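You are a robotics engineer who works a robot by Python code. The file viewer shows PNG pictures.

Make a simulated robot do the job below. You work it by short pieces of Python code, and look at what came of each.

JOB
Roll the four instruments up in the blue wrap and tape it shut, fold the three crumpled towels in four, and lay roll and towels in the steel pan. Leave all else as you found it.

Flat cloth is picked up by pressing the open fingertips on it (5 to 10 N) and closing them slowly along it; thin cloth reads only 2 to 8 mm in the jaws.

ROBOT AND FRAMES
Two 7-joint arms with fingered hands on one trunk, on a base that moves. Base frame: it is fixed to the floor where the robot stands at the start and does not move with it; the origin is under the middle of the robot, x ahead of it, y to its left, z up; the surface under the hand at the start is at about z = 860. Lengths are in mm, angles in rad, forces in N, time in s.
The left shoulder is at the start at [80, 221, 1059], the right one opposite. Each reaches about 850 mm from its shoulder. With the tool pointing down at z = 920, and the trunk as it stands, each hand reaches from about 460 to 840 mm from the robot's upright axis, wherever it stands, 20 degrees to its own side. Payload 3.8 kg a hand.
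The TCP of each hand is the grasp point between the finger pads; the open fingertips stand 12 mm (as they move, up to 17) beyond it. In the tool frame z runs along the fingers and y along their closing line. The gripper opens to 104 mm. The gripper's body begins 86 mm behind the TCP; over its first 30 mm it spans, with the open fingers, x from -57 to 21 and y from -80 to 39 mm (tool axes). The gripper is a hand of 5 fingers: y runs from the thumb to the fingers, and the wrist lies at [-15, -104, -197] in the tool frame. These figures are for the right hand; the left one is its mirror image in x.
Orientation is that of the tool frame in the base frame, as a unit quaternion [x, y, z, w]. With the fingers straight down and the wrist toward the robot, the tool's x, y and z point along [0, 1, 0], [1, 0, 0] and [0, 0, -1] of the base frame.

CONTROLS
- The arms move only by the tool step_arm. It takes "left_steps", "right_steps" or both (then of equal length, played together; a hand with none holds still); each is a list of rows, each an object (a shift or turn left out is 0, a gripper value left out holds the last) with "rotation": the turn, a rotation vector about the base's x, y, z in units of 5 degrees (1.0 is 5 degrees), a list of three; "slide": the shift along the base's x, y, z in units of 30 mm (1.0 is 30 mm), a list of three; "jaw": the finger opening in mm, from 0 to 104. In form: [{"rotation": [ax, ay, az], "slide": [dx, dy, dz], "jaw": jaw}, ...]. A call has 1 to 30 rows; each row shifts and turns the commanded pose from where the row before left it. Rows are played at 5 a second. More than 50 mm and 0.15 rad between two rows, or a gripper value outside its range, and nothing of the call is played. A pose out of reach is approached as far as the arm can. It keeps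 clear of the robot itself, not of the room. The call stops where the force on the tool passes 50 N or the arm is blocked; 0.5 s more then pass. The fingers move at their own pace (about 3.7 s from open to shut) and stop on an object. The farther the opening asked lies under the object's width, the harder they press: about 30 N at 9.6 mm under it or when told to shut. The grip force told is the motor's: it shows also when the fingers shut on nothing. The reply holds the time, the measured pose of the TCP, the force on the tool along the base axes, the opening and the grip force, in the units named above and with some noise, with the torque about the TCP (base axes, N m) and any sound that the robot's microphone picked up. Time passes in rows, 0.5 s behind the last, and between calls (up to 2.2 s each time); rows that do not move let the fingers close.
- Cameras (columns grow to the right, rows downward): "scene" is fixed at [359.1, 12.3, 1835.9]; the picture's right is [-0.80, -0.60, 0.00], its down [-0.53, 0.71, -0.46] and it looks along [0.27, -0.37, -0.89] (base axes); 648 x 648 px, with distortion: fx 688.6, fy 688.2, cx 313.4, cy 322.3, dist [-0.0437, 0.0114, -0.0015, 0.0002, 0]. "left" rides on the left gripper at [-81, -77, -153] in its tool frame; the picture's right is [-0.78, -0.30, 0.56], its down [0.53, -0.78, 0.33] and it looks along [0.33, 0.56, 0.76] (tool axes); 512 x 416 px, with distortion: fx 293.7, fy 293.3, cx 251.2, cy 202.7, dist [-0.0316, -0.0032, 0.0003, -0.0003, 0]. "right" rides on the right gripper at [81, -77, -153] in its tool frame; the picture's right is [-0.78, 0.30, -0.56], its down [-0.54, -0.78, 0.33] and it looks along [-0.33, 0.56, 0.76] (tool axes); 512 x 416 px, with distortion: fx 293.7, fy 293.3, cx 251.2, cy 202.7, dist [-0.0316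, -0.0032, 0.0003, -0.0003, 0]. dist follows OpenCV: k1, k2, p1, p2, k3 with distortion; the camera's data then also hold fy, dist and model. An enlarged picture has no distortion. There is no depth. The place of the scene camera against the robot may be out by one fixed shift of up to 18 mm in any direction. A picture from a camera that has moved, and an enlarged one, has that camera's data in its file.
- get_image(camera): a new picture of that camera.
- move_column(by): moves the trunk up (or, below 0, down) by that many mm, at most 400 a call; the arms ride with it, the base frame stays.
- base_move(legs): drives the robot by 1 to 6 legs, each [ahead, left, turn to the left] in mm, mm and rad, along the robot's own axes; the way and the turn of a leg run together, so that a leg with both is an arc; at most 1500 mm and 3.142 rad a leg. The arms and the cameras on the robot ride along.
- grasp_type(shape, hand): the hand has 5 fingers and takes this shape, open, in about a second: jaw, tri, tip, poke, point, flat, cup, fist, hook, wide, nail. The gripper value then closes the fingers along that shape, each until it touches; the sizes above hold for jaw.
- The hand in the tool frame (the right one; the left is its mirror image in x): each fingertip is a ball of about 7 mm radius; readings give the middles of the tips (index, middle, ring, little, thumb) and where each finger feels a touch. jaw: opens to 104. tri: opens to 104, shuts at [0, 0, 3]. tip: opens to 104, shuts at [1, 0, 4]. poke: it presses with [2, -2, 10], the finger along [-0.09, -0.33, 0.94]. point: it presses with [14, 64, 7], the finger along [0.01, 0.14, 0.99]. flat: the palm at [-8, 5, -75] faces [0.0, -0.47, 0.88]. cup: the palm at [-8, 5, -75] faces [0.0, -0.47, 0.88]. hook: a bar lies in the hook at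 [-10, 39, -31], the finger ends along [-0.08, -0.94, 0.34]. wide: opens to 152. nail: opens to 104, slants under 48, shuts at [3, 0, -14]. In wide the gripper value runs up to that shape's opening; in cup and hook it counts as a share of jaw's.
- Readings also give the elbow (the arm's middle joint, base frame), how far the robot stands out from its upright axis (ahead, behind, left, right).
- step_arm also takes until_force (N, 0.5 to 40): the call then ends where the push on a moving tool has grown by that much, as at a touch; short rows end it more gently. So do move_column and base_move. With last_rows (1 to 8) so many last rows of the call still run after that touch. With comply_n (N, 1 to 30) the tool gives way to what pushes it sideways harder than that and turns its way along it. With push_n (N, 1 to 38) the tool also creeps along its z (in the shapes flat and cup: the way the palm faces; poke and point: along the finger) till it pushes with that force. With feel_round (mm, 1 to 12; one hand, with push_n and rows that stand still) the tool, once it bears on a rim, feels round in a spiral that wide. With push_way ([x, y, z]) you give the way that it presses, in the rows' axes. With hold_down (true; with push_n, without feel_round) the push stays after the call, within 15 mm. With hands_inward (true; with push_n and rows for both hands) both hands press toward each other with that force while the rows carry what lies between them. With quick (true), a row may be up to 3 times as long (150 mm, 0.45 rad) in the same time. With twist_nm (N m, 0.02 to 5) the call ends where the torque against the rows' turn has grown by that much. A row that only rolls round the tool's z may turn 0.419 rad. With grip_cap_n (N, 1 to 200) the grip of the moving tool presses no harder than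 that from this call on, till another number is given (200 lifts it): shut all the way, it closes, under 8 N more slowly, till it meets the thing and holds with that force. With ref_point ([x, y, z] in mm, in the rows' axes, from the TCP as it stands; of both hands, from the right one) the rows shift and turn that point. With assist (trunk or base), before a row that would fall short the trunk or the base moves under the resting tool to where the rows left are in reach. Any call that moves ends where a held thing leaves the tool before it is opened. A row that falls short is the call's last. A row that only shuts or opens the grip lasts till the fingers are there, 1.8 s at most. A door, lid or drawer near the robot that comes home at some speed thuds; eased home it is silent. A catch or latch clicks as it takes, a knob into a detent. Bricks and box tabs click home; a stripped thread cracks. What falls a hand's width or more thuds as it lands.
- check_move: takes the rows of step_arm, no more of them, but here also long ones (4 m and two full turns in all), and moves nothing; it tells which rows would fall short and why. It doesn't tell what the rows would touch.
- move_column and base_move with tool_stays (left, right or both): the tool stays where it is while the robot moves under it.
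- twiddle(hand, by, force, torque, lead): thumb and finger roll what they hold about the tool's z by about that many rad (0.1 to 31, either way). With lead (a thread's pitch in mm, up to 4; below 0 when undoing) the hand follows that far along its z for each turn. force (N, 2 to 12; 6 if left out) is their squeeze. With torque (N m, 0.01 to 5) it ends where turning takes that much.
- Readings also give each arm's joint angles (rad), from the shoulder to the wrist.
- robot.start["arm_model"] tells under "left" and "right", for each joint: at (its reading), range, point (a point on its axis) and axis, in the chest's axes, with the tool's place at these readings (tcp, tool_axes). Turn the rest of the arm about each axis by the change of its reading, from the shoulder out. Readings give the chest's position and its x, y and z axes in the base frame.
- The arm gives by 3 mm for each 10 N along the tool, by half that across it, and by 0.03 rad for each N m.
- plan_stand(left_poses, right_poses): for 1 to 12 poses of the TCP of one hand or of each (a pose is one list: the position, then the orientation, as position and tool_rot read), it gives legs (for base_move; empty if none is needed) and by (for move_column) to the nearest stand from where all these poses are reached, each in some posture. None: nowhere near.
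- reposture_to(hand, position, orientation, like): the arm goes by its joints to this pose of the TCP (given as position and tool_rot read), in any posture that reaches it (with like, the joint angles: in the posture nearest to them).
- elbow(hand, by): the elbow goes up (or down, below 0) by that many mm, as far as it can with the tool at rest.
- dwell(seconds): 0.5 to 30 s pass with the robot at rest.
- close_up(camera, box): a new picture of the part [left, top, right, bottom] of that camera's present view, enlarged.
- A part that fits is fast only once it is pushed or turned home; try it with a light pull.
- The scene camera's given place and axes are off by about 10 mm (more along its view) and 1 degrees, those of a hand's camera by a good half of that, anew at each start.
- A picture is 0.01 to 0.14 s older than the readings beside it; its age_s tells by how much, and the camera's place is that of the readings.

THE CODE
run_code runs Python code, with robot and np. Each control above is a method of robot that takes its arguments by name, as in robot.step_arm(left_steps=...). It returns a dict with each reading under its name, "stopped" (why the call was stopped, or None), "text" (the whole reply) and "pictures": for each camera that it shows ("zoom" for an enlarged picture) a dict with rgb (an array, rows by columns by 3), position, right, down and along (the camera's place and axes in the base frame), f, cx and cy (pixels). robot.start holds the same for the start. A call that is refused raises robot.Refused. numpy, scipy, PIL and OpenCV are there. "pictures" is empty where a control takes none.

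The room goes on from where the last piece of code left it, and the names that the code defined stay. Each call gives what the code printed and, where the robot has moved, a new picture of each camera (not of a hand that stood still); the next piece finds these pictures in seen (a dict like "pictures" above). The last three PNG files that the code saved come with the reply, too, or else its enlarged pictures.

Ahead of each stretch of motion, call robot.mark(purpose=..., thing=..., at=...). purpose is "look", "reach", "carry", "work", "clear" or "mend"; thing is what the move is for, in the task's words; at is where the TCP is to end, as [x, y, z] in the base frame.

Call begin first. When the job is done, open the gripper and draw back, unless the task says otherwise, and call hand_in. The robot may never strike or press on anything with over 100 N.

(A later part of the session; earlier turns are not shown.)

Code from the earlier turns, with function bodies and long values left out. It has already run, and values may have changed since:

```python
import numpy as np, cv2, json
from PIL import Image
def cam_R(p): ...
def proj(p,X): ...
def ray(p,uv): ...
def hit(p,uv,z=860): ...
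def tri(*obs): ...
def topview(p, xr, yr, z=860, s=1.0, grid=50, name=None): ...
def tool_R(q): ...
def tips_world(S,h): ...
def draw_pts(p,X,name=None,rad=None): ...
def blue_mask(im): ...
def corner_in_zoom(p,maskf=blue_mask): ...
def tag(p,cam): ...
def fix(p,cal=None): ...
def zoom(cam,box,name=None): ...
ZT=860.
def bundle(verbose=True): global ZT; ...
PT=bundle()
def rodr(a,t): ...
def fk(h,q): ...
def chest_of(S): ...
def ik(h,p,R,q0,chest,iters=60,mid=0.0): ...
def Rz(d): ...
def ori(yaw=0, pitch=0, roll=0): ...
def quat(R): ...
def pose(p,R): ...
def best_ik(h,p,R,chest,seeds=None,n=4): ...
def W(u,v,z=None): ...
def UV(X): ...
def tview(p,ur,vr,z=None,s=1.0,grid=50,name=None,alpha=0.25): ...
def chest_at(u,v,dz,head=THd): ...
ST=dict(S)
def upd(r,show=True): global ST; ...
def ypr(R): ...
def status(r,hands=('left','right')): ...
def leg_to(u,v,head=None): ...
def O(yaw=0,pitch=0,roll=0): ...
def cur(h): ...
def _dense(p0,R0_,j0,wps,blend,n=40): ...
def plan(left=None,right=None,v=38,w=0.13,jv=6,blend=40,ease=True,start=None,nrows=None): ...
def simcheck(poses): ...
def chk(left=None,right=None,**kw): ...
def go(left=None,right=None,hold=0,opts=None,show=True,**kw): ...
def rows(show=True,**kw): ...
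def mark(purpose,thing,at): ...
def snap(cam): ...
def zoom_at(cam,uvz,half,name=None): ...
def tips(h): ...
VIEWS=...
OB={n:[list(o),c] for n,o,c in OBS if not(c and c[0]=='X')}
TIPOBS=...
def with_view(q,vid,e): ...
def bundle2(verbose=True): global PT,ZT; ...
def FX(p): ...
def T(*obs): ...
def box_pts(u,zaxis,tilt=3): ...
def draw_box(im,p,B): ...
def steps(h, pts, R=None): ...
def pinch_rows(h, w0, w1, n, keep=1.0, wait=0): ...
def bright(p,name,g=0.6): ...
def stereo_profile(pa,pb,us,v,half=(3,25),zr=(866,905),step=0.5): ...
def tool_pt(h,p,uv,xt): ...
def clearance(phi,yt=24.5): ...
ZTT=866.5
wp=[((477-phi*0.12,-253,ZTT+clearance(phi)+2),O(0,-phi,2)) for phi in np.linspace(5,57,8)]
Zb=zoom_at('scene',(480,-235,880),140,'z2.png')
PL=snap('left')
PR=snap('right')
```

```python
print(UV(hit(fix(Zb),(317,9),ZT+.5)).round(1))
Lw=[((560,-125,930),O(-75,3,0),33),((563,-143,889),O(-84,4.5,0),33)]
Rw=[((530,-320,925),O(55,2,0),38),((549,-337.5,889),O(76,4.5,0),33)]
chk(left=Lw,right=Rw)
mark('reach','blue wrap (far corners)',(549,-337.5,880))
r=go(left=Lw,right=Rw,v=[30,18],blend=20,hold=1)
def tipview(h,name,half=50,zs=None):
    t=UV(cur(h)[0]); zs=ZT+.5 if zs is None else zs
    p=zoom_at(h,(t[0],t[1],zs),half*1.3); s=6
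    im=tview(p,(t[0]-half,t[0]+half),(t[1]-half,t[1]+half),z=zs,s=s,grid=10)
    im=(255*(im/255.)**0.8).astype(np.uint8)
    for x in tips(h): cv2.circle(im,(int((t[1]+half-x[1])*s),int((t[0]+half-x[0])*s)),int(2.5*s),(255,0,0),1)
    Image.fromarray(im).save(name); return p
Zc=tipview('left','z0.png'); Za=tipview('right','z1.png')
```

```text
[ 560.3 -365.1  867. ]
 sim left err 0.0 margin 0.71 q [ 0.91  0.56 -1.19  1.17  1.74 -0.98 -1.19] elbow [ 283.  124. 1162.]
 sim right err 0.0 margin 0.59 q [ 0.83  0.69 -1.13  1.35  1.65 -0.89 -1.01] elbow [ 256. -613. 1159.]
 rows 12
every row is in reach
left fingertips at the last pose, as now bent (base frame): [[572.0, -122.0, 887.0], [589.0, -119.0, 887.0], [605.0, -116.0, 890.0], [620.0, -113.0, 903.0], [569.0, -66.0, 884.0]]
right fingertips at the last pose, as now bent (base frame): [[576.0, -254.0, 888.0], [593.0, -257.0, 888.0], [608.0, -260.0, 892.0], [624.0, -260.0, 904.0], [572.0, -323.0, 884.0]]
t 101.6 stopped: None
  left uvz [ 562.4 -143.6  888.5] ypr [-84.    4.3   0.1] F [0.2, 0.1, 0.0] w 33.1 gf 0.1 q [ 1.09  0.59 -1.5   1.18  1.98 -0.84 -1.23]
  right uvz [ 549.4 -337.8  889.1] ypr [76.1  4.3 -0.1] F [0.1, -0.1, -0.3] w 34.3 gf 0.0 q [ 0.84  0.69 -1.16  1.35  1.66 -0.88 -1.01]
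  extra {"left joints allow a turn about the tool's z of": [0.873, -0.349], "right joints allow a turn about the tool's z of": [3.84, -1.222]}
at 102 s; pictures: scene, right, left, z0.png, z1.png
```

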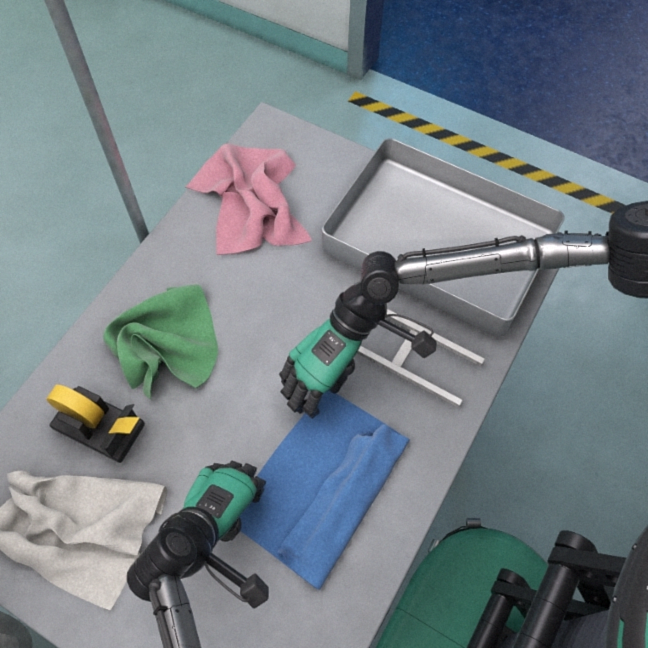

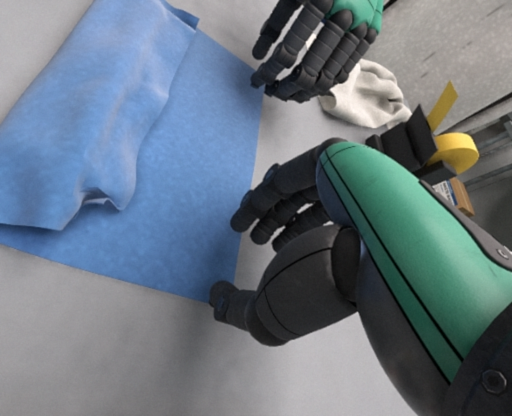

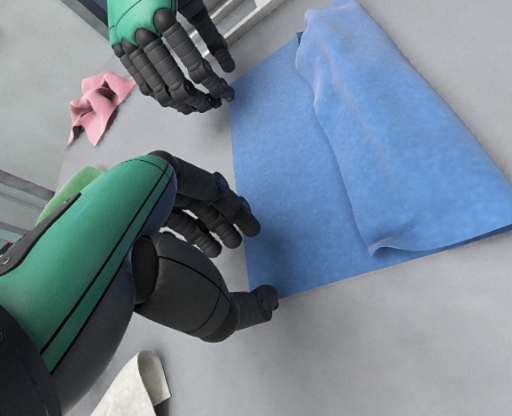

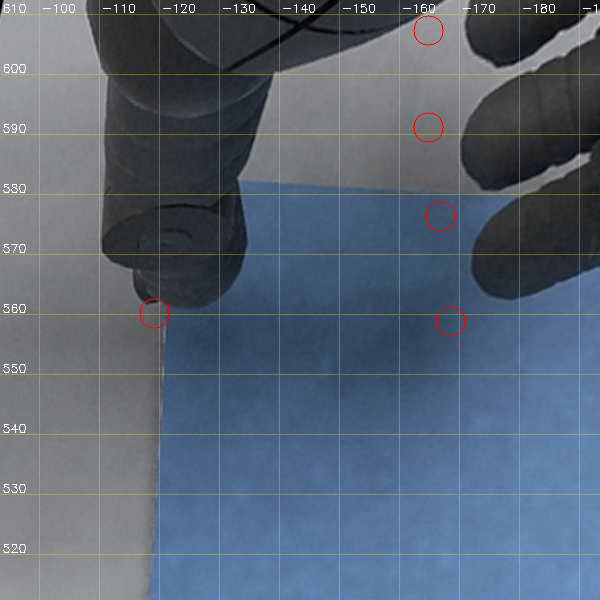

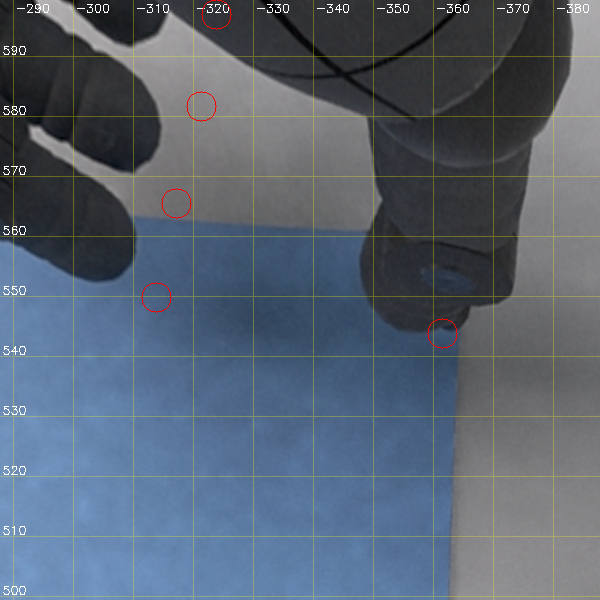

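```python
r=rows(left_steps=steps('left',[((562,-148,885),None),((562,-149,881),None)]),right_steps=steps('right',[((546,-335,885),None),((545.5,-335,881),None)]),show=False)
r=rows(left_steps=pinch_rows('left',33,0,10,keep=0.85,wait=3)+[{}],right_steps=pinch_rows('right',33,0,10,keep=0.85,wait=3)+[{}],push_n=8,grip_cap_n=22)
print(tips('left'),tips('right'))
bright(zoom('left',[215,190,340,300]),'z0.png'); bright(zoom('right',[170,190,295,300]),'z1.png')
```

```text
t 105.8 stopped: None
  left uvz [ 565.2 -163.1  875.1] ypr [-83.9   4.6   0.2] F [1.7, 0.6, 8.8] w 3.9 gf 22.5 q [ 1.06  0.52 -1.48  1.1   1.97 -0.83 -1.24]
  right uvz [ 548.7 -319.9  874.2] ypr [76.1  4.6 -0.2] F [-1.4, -1.4, 8.9] w 5.5 gf 22.2 q [ 0.83  0.63 -1.16  1.3   1.63 -0.85 -1.02]
  extra {'right_touch': [[8.7, 9.1, 11.6], None, None, None, None], "left joints allow a turn about the tool's z of": [0.698, -0.349], "right joints allow a turn about the tool's z of": [3.665, -1.047]}
[[ 559.7 -171.2  873.2]
 [ 576.5 -168.1  874. ]
 [ 592.7 -165.6  875.7]
 [ 608.3 -165.1  887.7]
 [ 565.6 -164.7  876.7]] [[ 545.4 -310.1  872. ]
 [ 560.2 -317.3  873.1]
 [ 576.2 -321.5  875. ]
 [ 591.5 -325.4  887.2]
 [ 547.  -322.8  873.6]]
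at 106 s; pictures: scene, right, left, z0.png, z1.png
```

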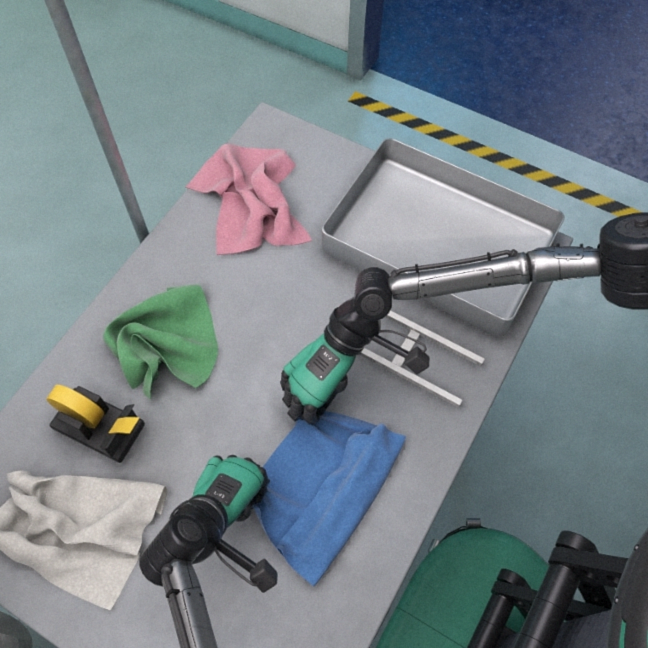

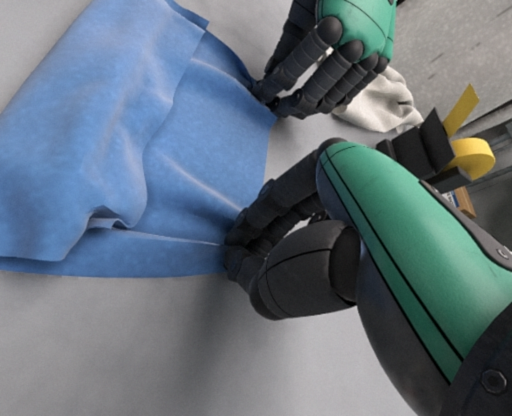

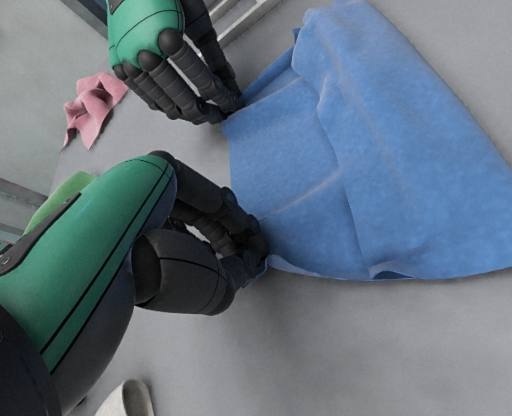

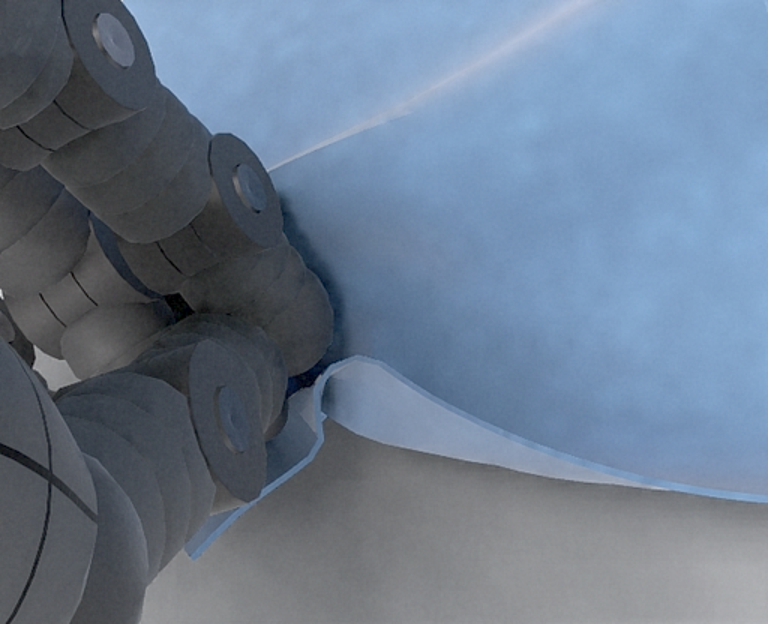

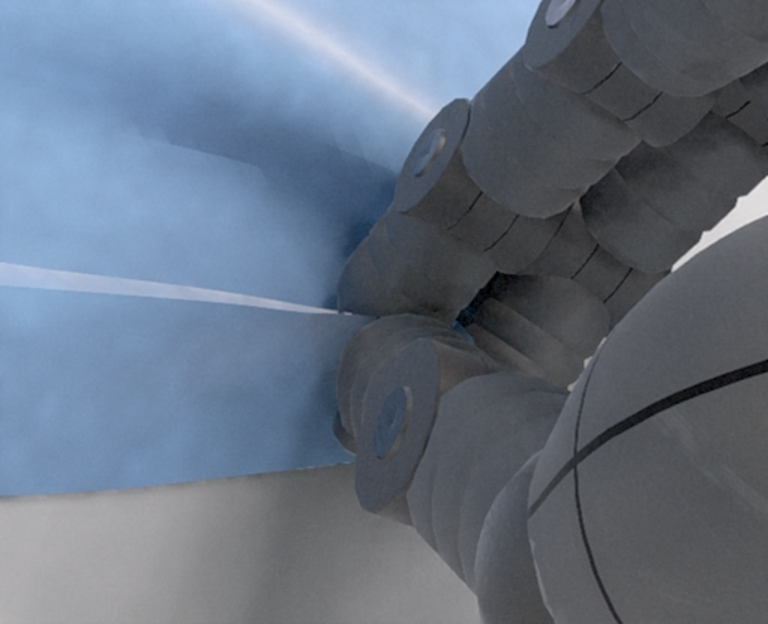

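```python
def pressed_start(hs):
    return {h:(cur(h)[0]-[0,0,0.45*max(0,ST[h+'_wrist_force'][2])],cur(h)[1]) for h in hs}
mark('work','blue wrap (wind the tail over the instruments)',(490,-318,935))
r=go(left=[((558,-163,895),O(-84,3,0)),((500,-160,937),O(-87,0,8))],right=[((543,-320,894),O(76,3,0)),((487,-318,933),O(83,0,-8))],v=[8,13],blend=15,start=pressed_start(['left','right']))
Zb=zoom_at('scene',(470,-235,890),140,'z2.png')
```

```text
t 107.3 stopped: stopped in row 4 (left hand): the held thing left the tool; the commanded pose is now the measured one
  left uvz [ 553.9 -163.1  893.1] ypr [-84.3   2.6   0.3] F [0.1, -0.2, -0.4] w 0.0 gf 13.7 q [ 1.11  0.58 -1.52  1.24  1.9  -0.82 -1.12]
  right uvz [ 540.5 -320.   892.6] ypr [76.1  2.9 -0.2] F [0.0, 0.1, -0.3] w 3.5 gf 21.7 q [ 0.85  0.68 -1.18  1.41  1.58 -0.87 -0.9 ]
  extra {"left joints allow a turn about the tool's z of": [0.873, -0.349], "right joints allow a turn about the tool's z of": [3.142, -1.571], 'stopped in row 4 (left hand)': 'the held thing left the tool; the commanded pose is now the measured one'}
at 107 s; pictures: scene, right, left, z2.png
```

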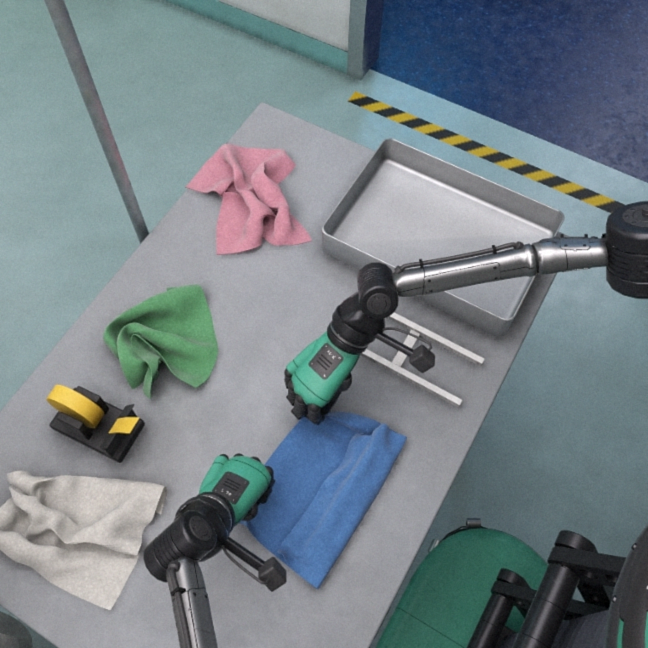

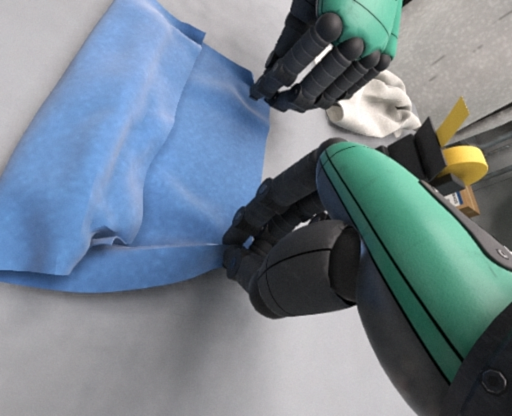

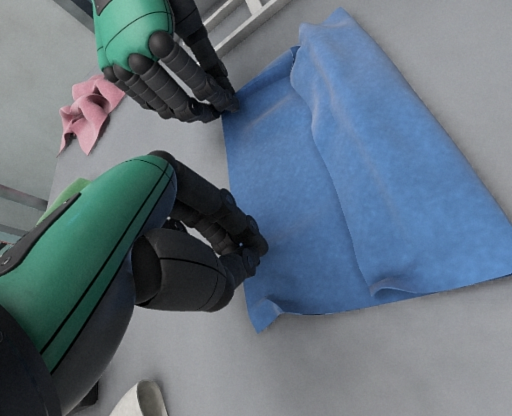

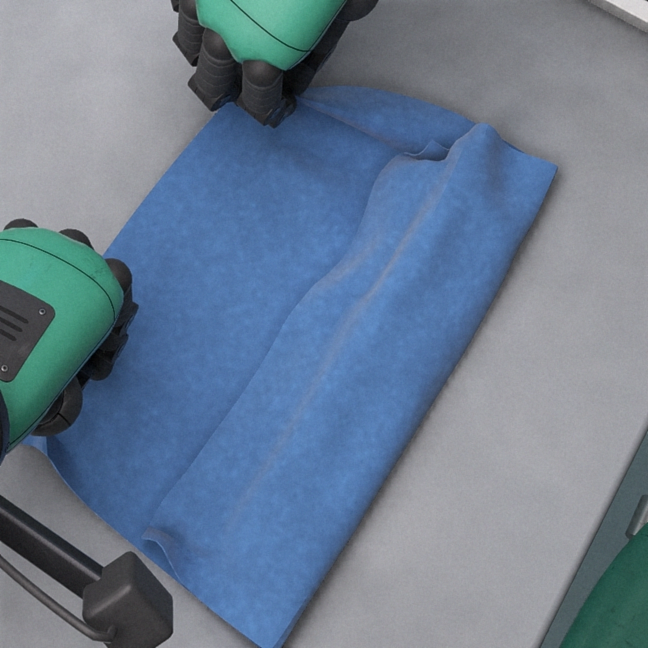

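```python
mark('mend','blue wrap (far edge)',(490,-315,948))
r=go(left=[((556,-150,915),O(-70,2,0),18),((545,-135,955),O(-35,0,0),45)],right=[((525,-318,915),O(78,2,0)),((487,-316,948),O(83,0,-8))],v=[12,14],blend=15,jv=5.6)
Zb=zoom_at('scene',(490,-235,890),140,'z2.png')
```

```text
t 109.8 stopped: None
  left uvz [ 544.9 -134.8  954.7] ypr [-34.8  -0.   -0.3] F [0.3, -0.4, 0.2] w 44.1 gf 0.0 q [ 1.26  0.83 -1.66  1.8   0.92 -0.74  0.6 ]
  right uvz [ 486.7 -315.7  948.2] ypr [83.1 -0.1 -7.8] F [0.2, 0.1, -0.4] w 3.5 gf 21.9 q [ 0.86  0.87 -1.2   1.82  1.39 -0.89 -0.72]
  extra {"left joints allow a turn about the tool's z of": [2.967, -2.793], "right joints allow a turn about the tool's z of": [2.793, -2.793]}
at 110 s; pictures: scene, right, left, z2.png
```

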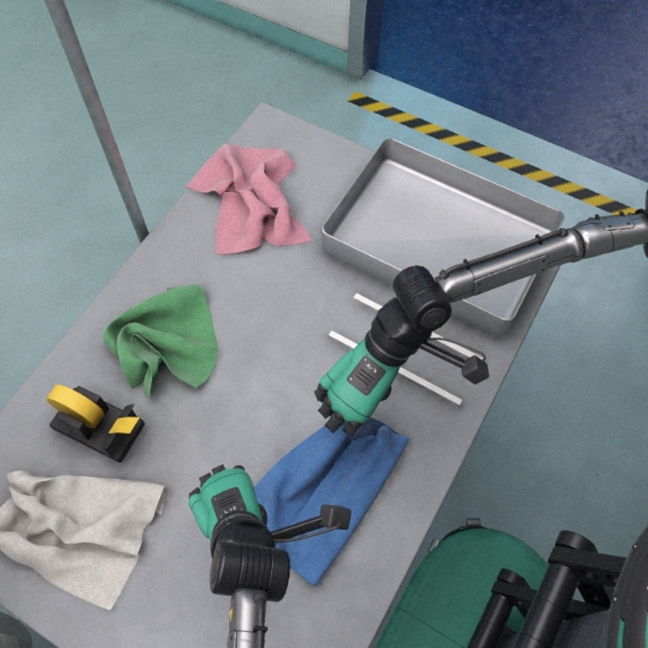

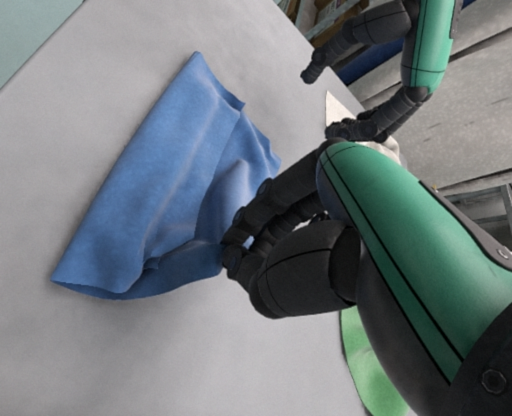

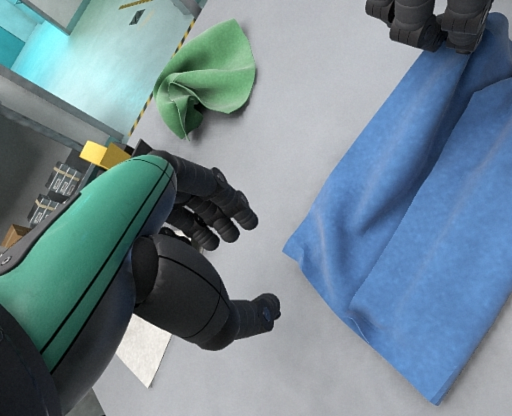

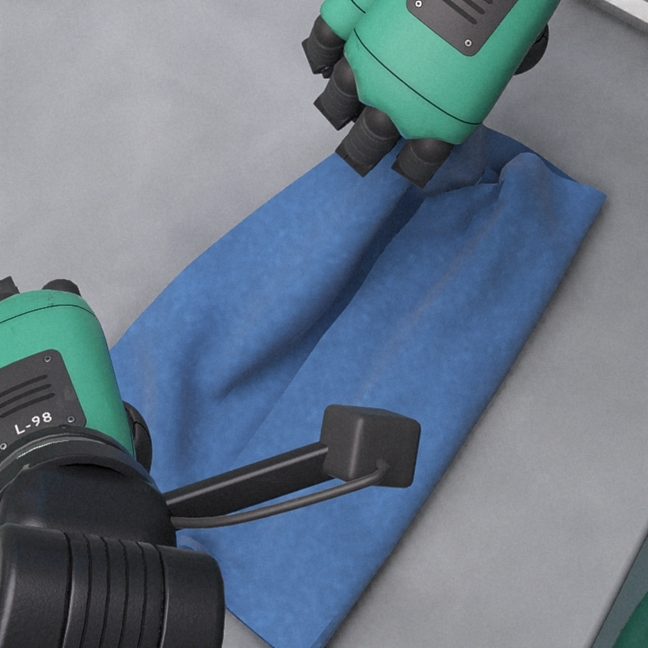

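```python
PL=snap('left')
def curve3d(pa,ca,pb,cb,zr=(860,1200)):
    pa=fix(pa); pb=fix(pb); cb=np.array(cb,float); dense=np.concatenate([np.linspace(cb[i],cb[i+1],60) for i in range(len(cb)-1)]); out=[]
    for u in ca:
        zs=np.arange(zr[0],zr[1],0.5); d=ray(pa,u); X=pa['position']+np.outer((zs-pa['position'][2])/d[2],d)
        U=proj(pb,X); D=np.linalg.norm(U[:,None]-dense[None],axis=2).min(1); i=D.argmin(); out.append(np.r_[UV(X[i]),D[i]])
    return np.array(out).round(1)
print(curve3d(Zb,[(330,156),(290,184),(250,213),(215,243),(185,270),(150,308),(115,346)],PL,[(424,52),(395,90),(370,122),(345,155),(325,185),(305,218),(283,250)],(860,980)))
print(UV(hit(fix(PL),(283,250),867)))
```

```text
[[ 5.193e+02 -2.885e+02  9.330e+02  3.000e-01]
 [ 5.294e+02 -2.715e+02  9.230e+02  1.000e-01]
 [ 5.394e+02 -2.540e+02  9.130e+02  1.000e-01]
 [ 5.464e+02 -2.359e+02  9.075e+02  1.000e-01]
 [ 5.527e+02 -2.206e+02  9.000e+02  1.000e-01]
 [ 5.576e+02 -1.994e+02  8.955e+02  1.000e-01]
 [ 5.628e+02 -1.786e+02  8.890e+02  2.000e-01]]
[ 580.42583431 -145.39872782  867.        ]
at 110 s; pictures: none, as the robot has not moved
```

```python
Lw=[((560,-185,925),O(-27,-12,0),44),((558,-198,893),O(-25,-16,0),44),((549,-194,890),O(-25,-16,0),40)]
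out,poses=plan(left=Lw,v=[22,14,8],blend=8); c=robot.check_move(**out); print(c['text'])
if 'every row' in c['text']:
    mark('mend','blue wrap (far edge)',(549,-194,890))
    r=go(left=Lw,v=[22,14,8],blend=8); print(tips('left'))
    bright(zoom('left',[200,120,400,330]),'z0.png',0.8)
```

```text
every row is in reach
left fingertips at the last pose, as now bent (base frame): [[587.0, -161.0, 879.0], [593.0, -144.0, 879.0], [600.0, -131.0, 882.0], [611.0, -117.0, 893.0], [536.0, -135.0, 896.0]]
t 112.2 stopped: None
  left uvz [ 549.4 -193.7  890.4] ypr [-25.3 -15.8  -0. ] F [0.1, -0.3, 0.0] w 40.6 gf 0.1 q [ 1.23  0.44 -1.69  1.4   1.04 -0.96  0.7 ]
  extra {"left joints allow a turn about the tool's z of": [1.222, -1.047]}
[[ 568.3 -209.   879.4]
 [ 577.  -194.2  879.4]
 [ 585.  -180.   882.6]
 [ 597.  -168.4  893.4]
 [ 525.5 -181.7  895.1]]
at 112 s; pictures: scene, left, z0.png
```

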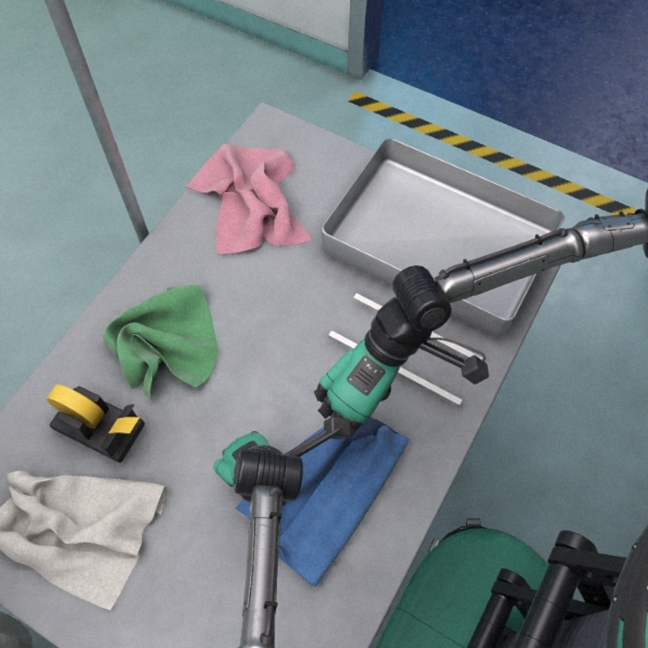

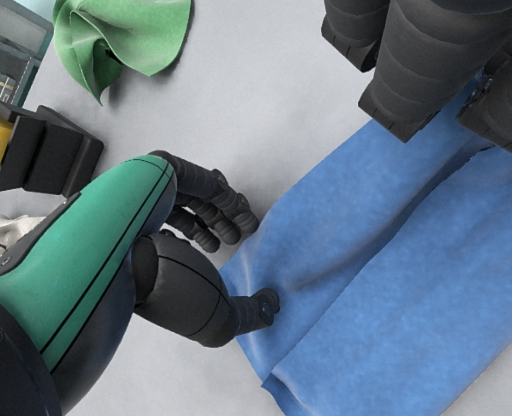

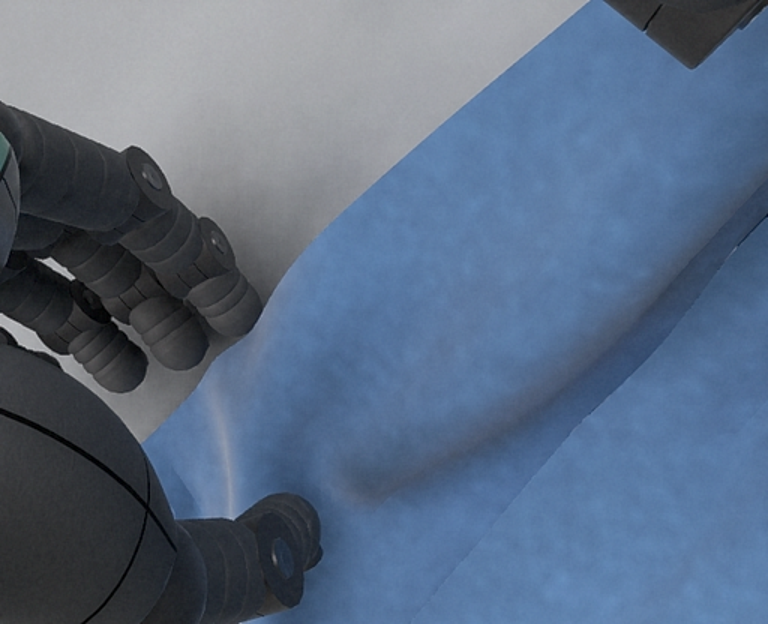

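```python
r=go(left=[((563,-201,887),O(-25,-16,0),40)],v=6,hold=1); print(tips('left'))
Zc=zoom('left',[200,120,400,330]); bright(Zc,'z0.png',0.8)
```

```text
t 113.7 stopped: None
  left uvz [ 562.7 -200.8  886.9] ypr [-24.7 -16.3   0.2] F [-0.4, -0.2, 0.1] w 40.2 gf 0.2 q [ 1.22  0.38 -1.68  1.31  1.07 -0.96  0.66]
  extra {"left joints allow a turn about the tool's z of": [1.047, -1.047]}
[[ 582.3 -216.9  875.1]
 [ 590.2 -201.   875.8]
 [ 598.1 -186.7  879. ]
 [ 610.1 -175.1  889.8]
 [ 537.7 -189.4  892.5]]
at 114 s; pictures: scene, left, z0.png
```

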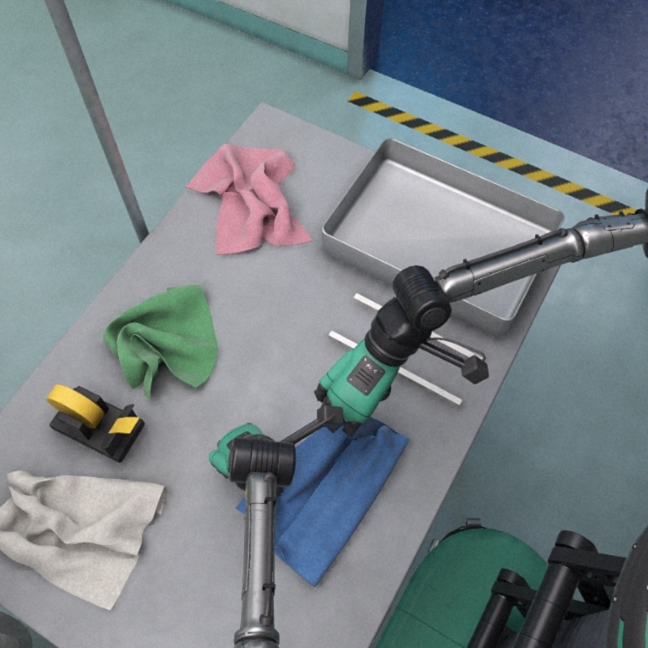

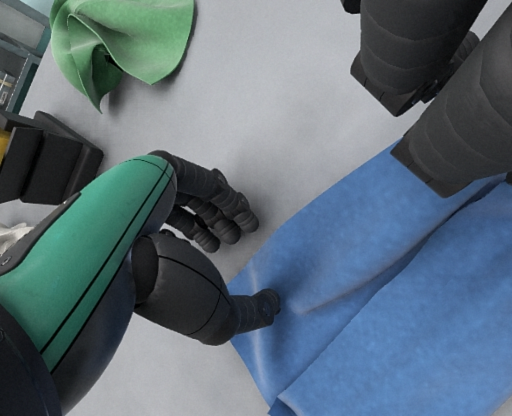

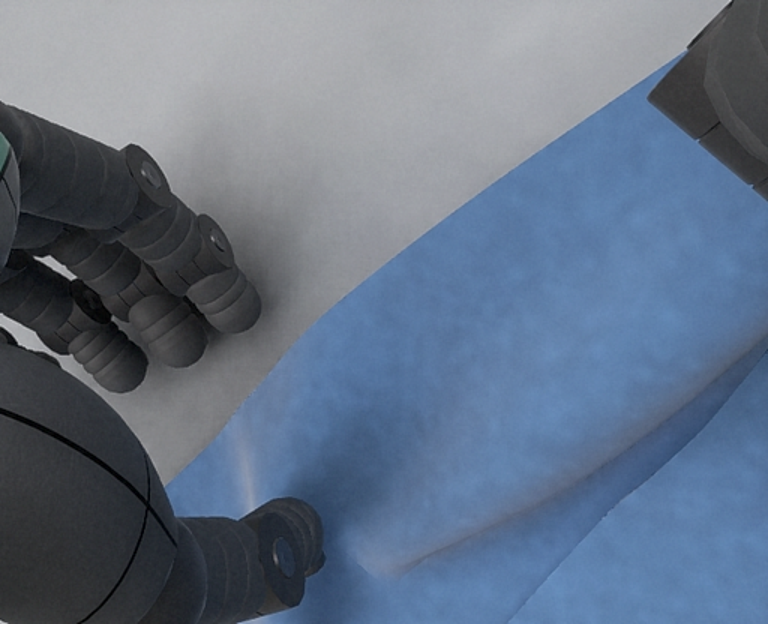

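```python
np.set_printoptions(suppress=True,linewidth=150)
for uv in [(230,420),(270,372),(320,318),(400,255)]:
    print(uv,[UV(hit(fix(Zc),(uv[0]/1.5,uv[1]/1.5),z)).round(0)[:2].tolist() for z in (867,880,890,900)])
Zb=zoom_at('scene',(530,-215,890),90,'z2.png')
```

```text
(230, 420) [[571.0, -190.0], [566.0, -196.0], [563.0, -200.0], [559.0, -203.0]]
(270, 372) [[569.0, -206.0], [564.0, -210.0], [561.0, -214.0], [557.0, -217.0]]
(320, 318) [[566.0, -224.0], [562.0, -227.0], [558.0, -229.0], [555.0, -232.0]]
(400, 255) [[558.0, -247.0], [554.0, -249.0], [551.0, -249.0], [548.0, -250.0]]
at 114 s; pictures: z2.png
```

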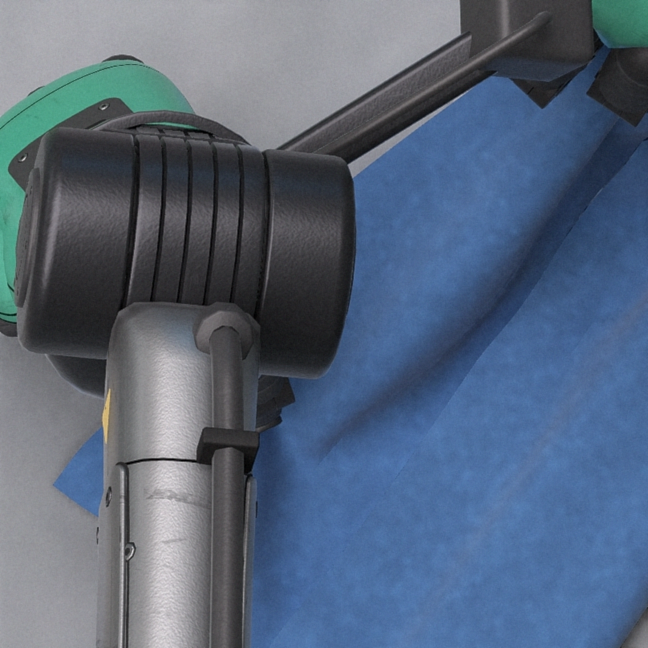

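```python
print(curve3d(Zb,[(357,177),(400,143),(440,112),(480,82)],Zc,np.array([(690,50),(600,110),(500,178),(400,255),(320,318),(270,372),(230,420),(168,482)])/1.5,(860,980)))
```

```text
[[ 549.8 -262.7  860.    13. ]
 [ 544.4 -278.1  860.    12.1]
 [ 539.2 -292.4  860.    10. ]
 [ 533.8 -306.6  860.     8.2]]
at 114 s; pictures: none, as the robot has not moved
```

```python
S3=dict(ST)
ZLb=zoom('left',[0,0,240,210]); ZLc=zoom('left',[170,150,310,340])
im=draw_pts(fix(ZLb),[PT[k] for k in ['g1','g2','bladeL','bladeR','w1']]); Image.fromarray(im).resize((1024,832),Image.BICUBIC).save('z0.png')
im=draw_pts(fix({**ZLc,'rgb':(255*(ZLc['rgb']/255.)**.6).astype(np.uint8)}),tips_world(ST,'left'),rad=7); Image.fromarray(im).resize((1024,832),Image.BICUBIC).save('z1.png')
bright(zoom('right',[180,60,420,260]),'z2.png',0.8)
```

```text
at 114 s; pictures: z0.png, z1.png, z2.png
```

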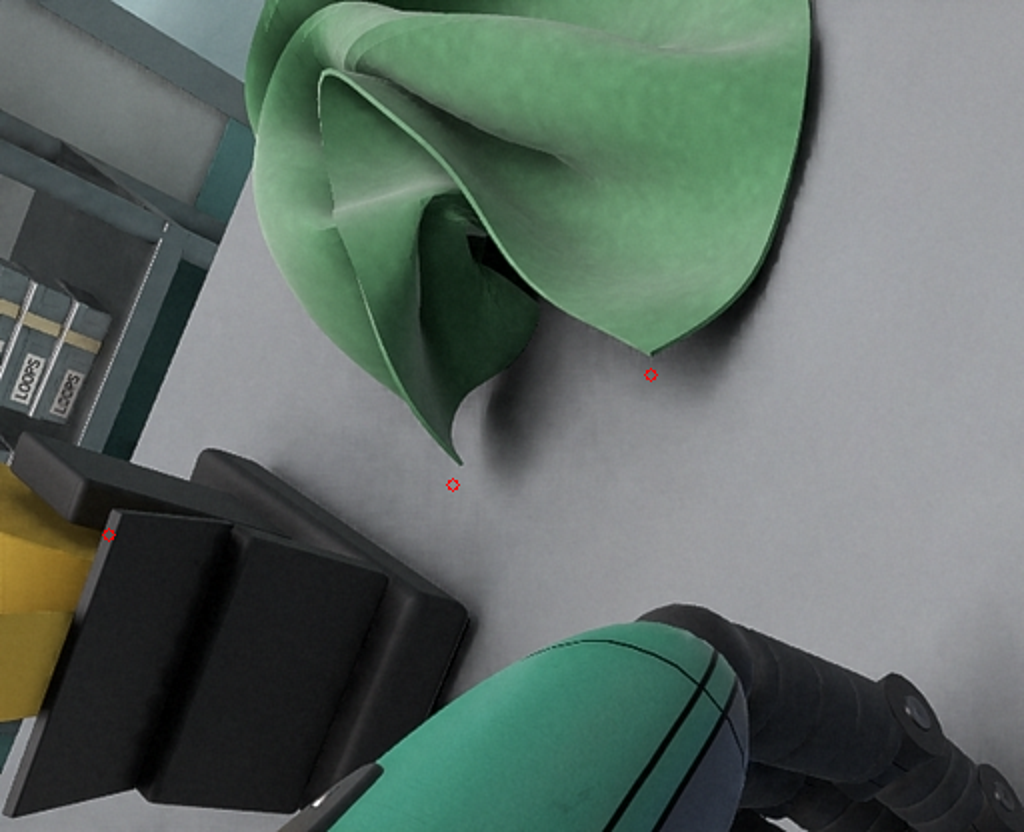

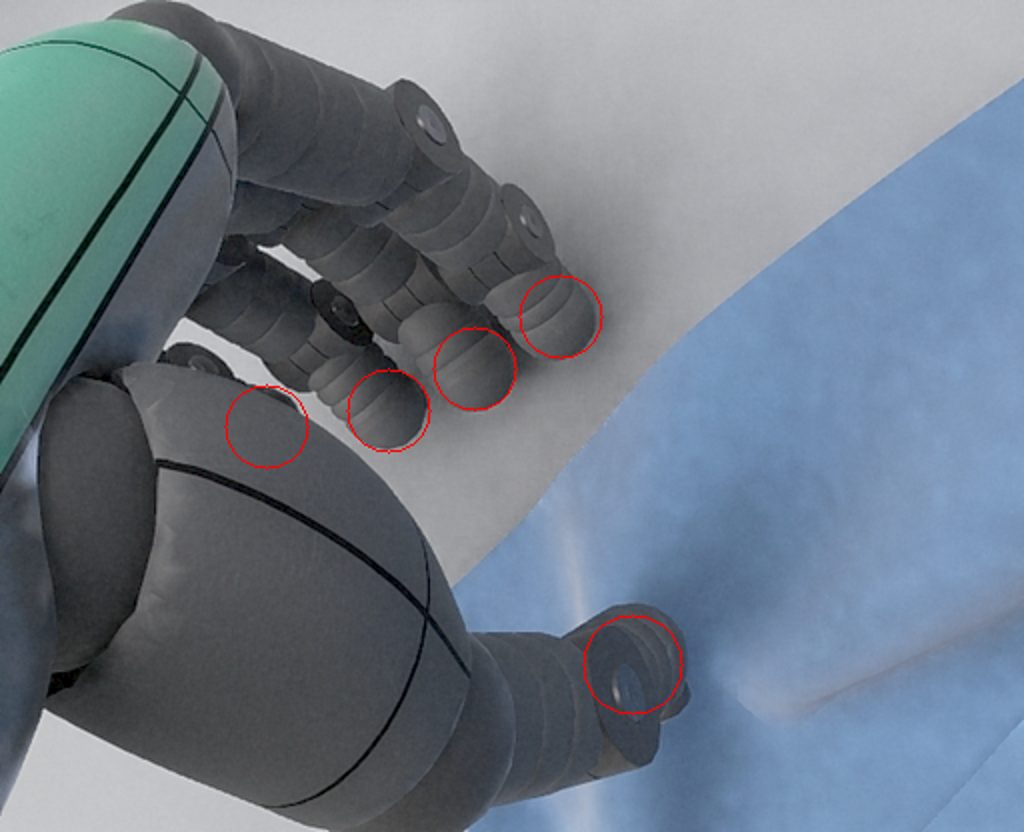

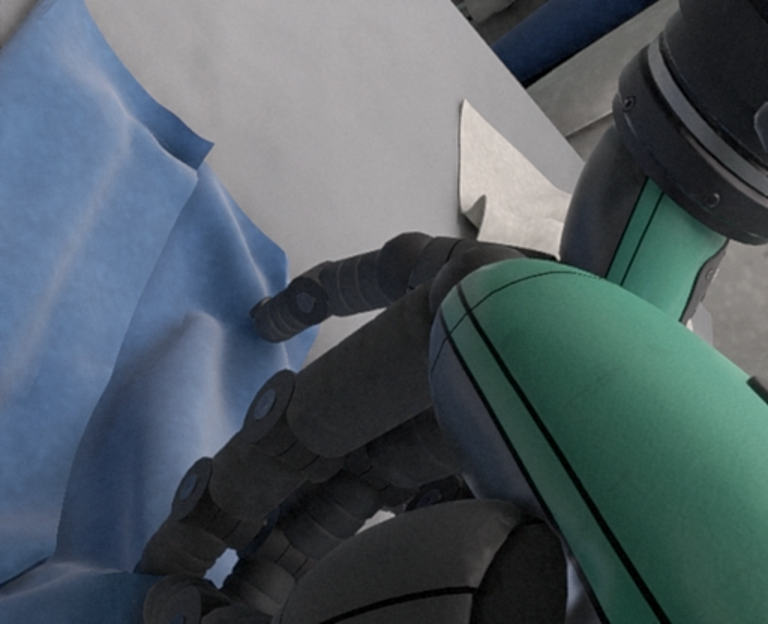

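```python
ZRe=zoom('right',[180,60,420,260])
VIEWS['l3']=('left',)+cur('left'); VIEWS['r3']=('right',)+cur('right')
for p in (ZLb,ZLc,Zc): p['view']='l3'
ZRe['view']='r3'
OB['g1'][0].append((ZLb,(326,177.5))); OB['g2'][0].append((ZLb,(230.5,231.5))); OB['bladeR'][0].append((ZLb,(57,255.5)))
OB['w1'][0].append((ZRe,(465/1.5,99/1.5)))
OB['wrapFL3']=[[(Zb,(51,485)),(ZRe,(286/1.5,252/1.5))],('z',2,2)]
ft=S3['left_fingertips']
TIPOBS+=[('l3',ft[0],[(ZLc,(278,158))],.7),('l3',ft[1],[(ZLc,(237,184))],.7),('l3',ft[2],[(ZLc,(193,204))],.7),('l3',ft[4],[(ZLc,(318,327)),(ZRe,(272/1.5,322/1.5))],.7)]
bundle2(verbose=False)
print(curve3d(FX(ZRe),np.array([(318,328),(310,350),(299,371)])/1.5,FX(Zc),np.array([(690,50),(600,110),(500,178),(400,255),(320,318),(270,372),(230,420),(168,482)])/1.5,(860,980)))
print(curve3d(Zb,[(357,177),(400,143),(440,112),(480,82)],FX(Zc),np.array([(690,50),(600,110),(500,178),(400,255),(320,318),(270,372),(230,420),(168,482)])/1.5,(860,980)))
```

```text
scene [-3.2 -3.7 -6.9] [-0.52  0.08 -0.73]
left [-0.2 -2.6 -1.7] [0.34 0.23 0.  ]
right [7.7 0.6 6.2] [0.25 0.04 0.85]
r0 [0.5 0.3 1.1] [ 0.13 -0.28  0.01]
l0 [ 0.1  0.1 -0.6] [0.03 0.01 0.04]
r1 [-1.8 -2.4 -0.7] [-0.33  0.1  -0.43]
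l3 [-1.9  2.3 -0.4] [0.11 0.03 0.2 ]
r3 [ 8.1 -1.   0. ] [-0.16 -0.02  0.05]
ZT 866.0424366469418 cost 63.33975508810279
[[ 561.4 -169.1  886.    21.5]
 [ 571.4 -166.9  872.     0.7]
 [ 570.1 -177.1  870.     0.4]]
[[ 549.2 -263.9  860.     5.5]
 [ 543.7 -279.3  860.     4.1]
 [ 538.5 -293.6  860.     2. ]
 [ 533.1 -307.8  860.     0.1]]
at 114 s; pictures: 228_zoom.png
```

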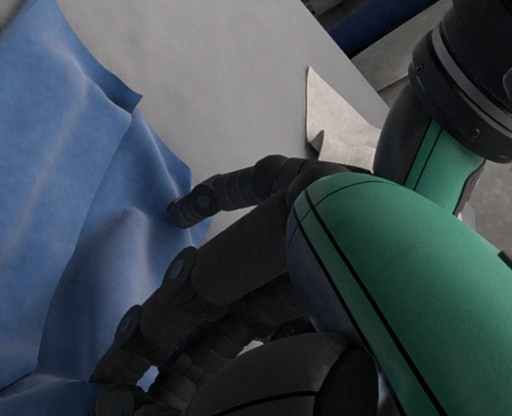

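```python
del OB['wrapFL3']; OB['w1'][0].pop(); bundle2(verbose=False)
def hand_pts(h,p,R,w=20):
    m=1 if h=='right' else -1; P=[]
    for x in (6,-11,-28,-43):
        for y,z in [(w/2+7,3),(w/2+16,-9),(w/4+38,-31),(36,-55),(25,-80)]: P.append((x,y,z,9))
    for y,z,rr in [(-w/2-7,2,8),(-w/2-20,-12,10),(-w/4-42,-40,12),(-55,-70,18)]: P.append((0,y,z,rr))
    for x in (-35,0):
        for y,z in [(10,-90),(-20,-105),(-50,-120)]: P.append((x,y,z,26))
    P+=[(-15,-71,-153,42),(-15,-104,-197,52),(85,-84,-162,27),(50,-85,-168,12)]
    P=np.array(P,float); P[:,0]*=m
    return p+P[:,:3]@R.T,P[:,3]
def gap(pl,Rl,pr,Rr,wl=20,wr=0):
    A,ra=hand_pts('left',pl,Rl,wl); B,rb=hand_pts('right',pr,Rr,wr)
    return (np.linalg.norm(A[:,None]-B[None],axis=2)-ra[:,None]-rb[None]).min()
def gaps(poses,wl=20,wr=0):
    n=len(next(iter(poses.values()))[0]); g=[]
    for i in range(n):
        a=(poses['left'][0][i],poses['left'][1][i].as_matrix()) if 'left' in poses else cur('left')
        b=(poses['right'][0][i],poses['right'][1][i].as_matrix()) if 'right' in poses else cur('right')
        g.append(round(gap(*a,*b,wl,wr)))
    return g
Lw=[((566,-212,893),O(-32,-24,0),46),((556,-232,892),O(-36,-25,0),46),((533,-218,892),O(-36,-25,0),46),((541,-196,897),O(-30,-22,0),46)]
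Rw=[((487,-318,950),O(83,14,-8)),((487,-319,951),O(83,26,-8)),((487,-319,951),O(83,26,-8)),((487,-319,951),O(83,26,-8))]
out,poses=plan(left=Lw,right=Rw,v=[10,10,9,9],blend=6); print(gaps(poses,46)); print(robot.check_move(**out)['text'])
```

```text
scene [-3.8 -1.8 -7.8] [-0.64  0.1  -0.69]
left [-0.2 -2.5 -2.1] [0.29 0.26 0.02]
right [7.2 0.6 6.3] [ 0.25 -0.11  0.82]
r0 [0.8 0.5 0.8] [ 0.09 -0.21  0.09]
l0 [ 0.3  0.5 -1.3] [-0.01  0.02  0.14]
r1 [-1.2 -2.9 -1.4] [-0.32  0.18 -0.35]
l3 [-5.4  2.2  0.5] [ 0.11 -0.04  0.07]
r3 [ 3.4 -1.1  0.4] [ 0.   -0.03 -0.08]
ZT 864.9452899685507 cost 25.698588794736075
[0, 2, 7, 11, 13, 16, 19, 21, 26, 33, 41, 44]
every row is in reach
left fingertips at the last pose, as now bent (base frame): [[575.0, -164.0, 884.0], [582.0, -149.0, 884.0], [591.0, -136.0, 887.0], [603.0, -124.0, 897.0], [531.0, -137.0, 905.0]]
right fingertips at the last pose, as now bent (base frame): [[508.0, -265.0, 951.0], [524.0, -272.0, 953.0], [539.0, -277.0, 956.0], [553.0, -281.0, 970.0], [511.0, -277.0, 951.0]]
at 114 s; pictures: scene
```

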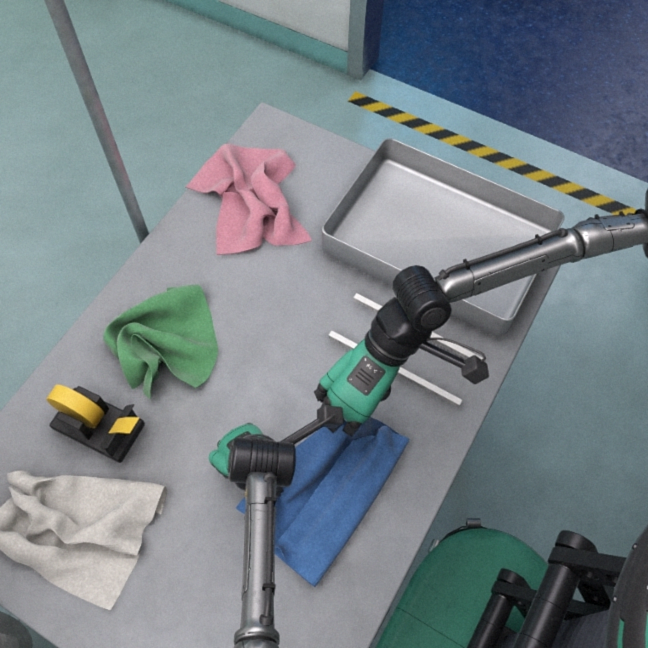

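```python
Lw=[((566,-211,893),O(-32,-24,0),46),((553,-232,892),O(-35,-25,0),46),((524,-216,892),O(-33,-25,0),46)]
Rw=[((487,-319,950),O(83,16,-8)),((487,-320,951),O(83,28,-8)),((487,-320,951),O(83,28,-8))]
out,poses=plan(left=Lw,right=Rw,v=[10,10,9],blend=6); print(gaps(poses,46))
mark('mend','blue wrap (far edge)',(524,-216,892))
r=go(left=Lw,right=Rw,v=[10,10,9],blend=6); print(tips('left'))
Zc=zoom('left',[200,120,400,330]); bright(Zc,'z0.png',0.8)
```

```text
[0, 2, 9, 15, 16, 17, 20, 21, 22, 25, 26]
t 116.2 stopped: None
  left uvz [ 524.4 -216.3  892. ] ypr [-33.3 -24.7   0.1] F [-0.1, -0.2, 0.3] w 44.9 gf 0.0 q [ 1.25  0.32 -1.7   1.3   1.21 -1.08  0.5 ]
  right uvz [ 487.5 -320.2  951.3] ypr [82.7 27.8 -8.2] F [-0.1, -0.7, -0.8] w 2.0 gf 21.7 q [ 0.5   0.93 -0.9   1.71  2.08 -0.7  -1.48]
  extra {"left joints allow a turn about the tool's z of": [1.047, -1.222], "right joints allow a turn about the tool's z of": [0.524, -2.443]}
[[ 541.5 -235.1  875.9]
 [ 551.8 -221.6  875.2]
 [ 562.6 -208.9  879.9]
 [ 576.6 -198.6  889.7]
 [ 499.7 -199.6  902.4]]
at 116 s; pictures: scene, right, left, z0.png
```

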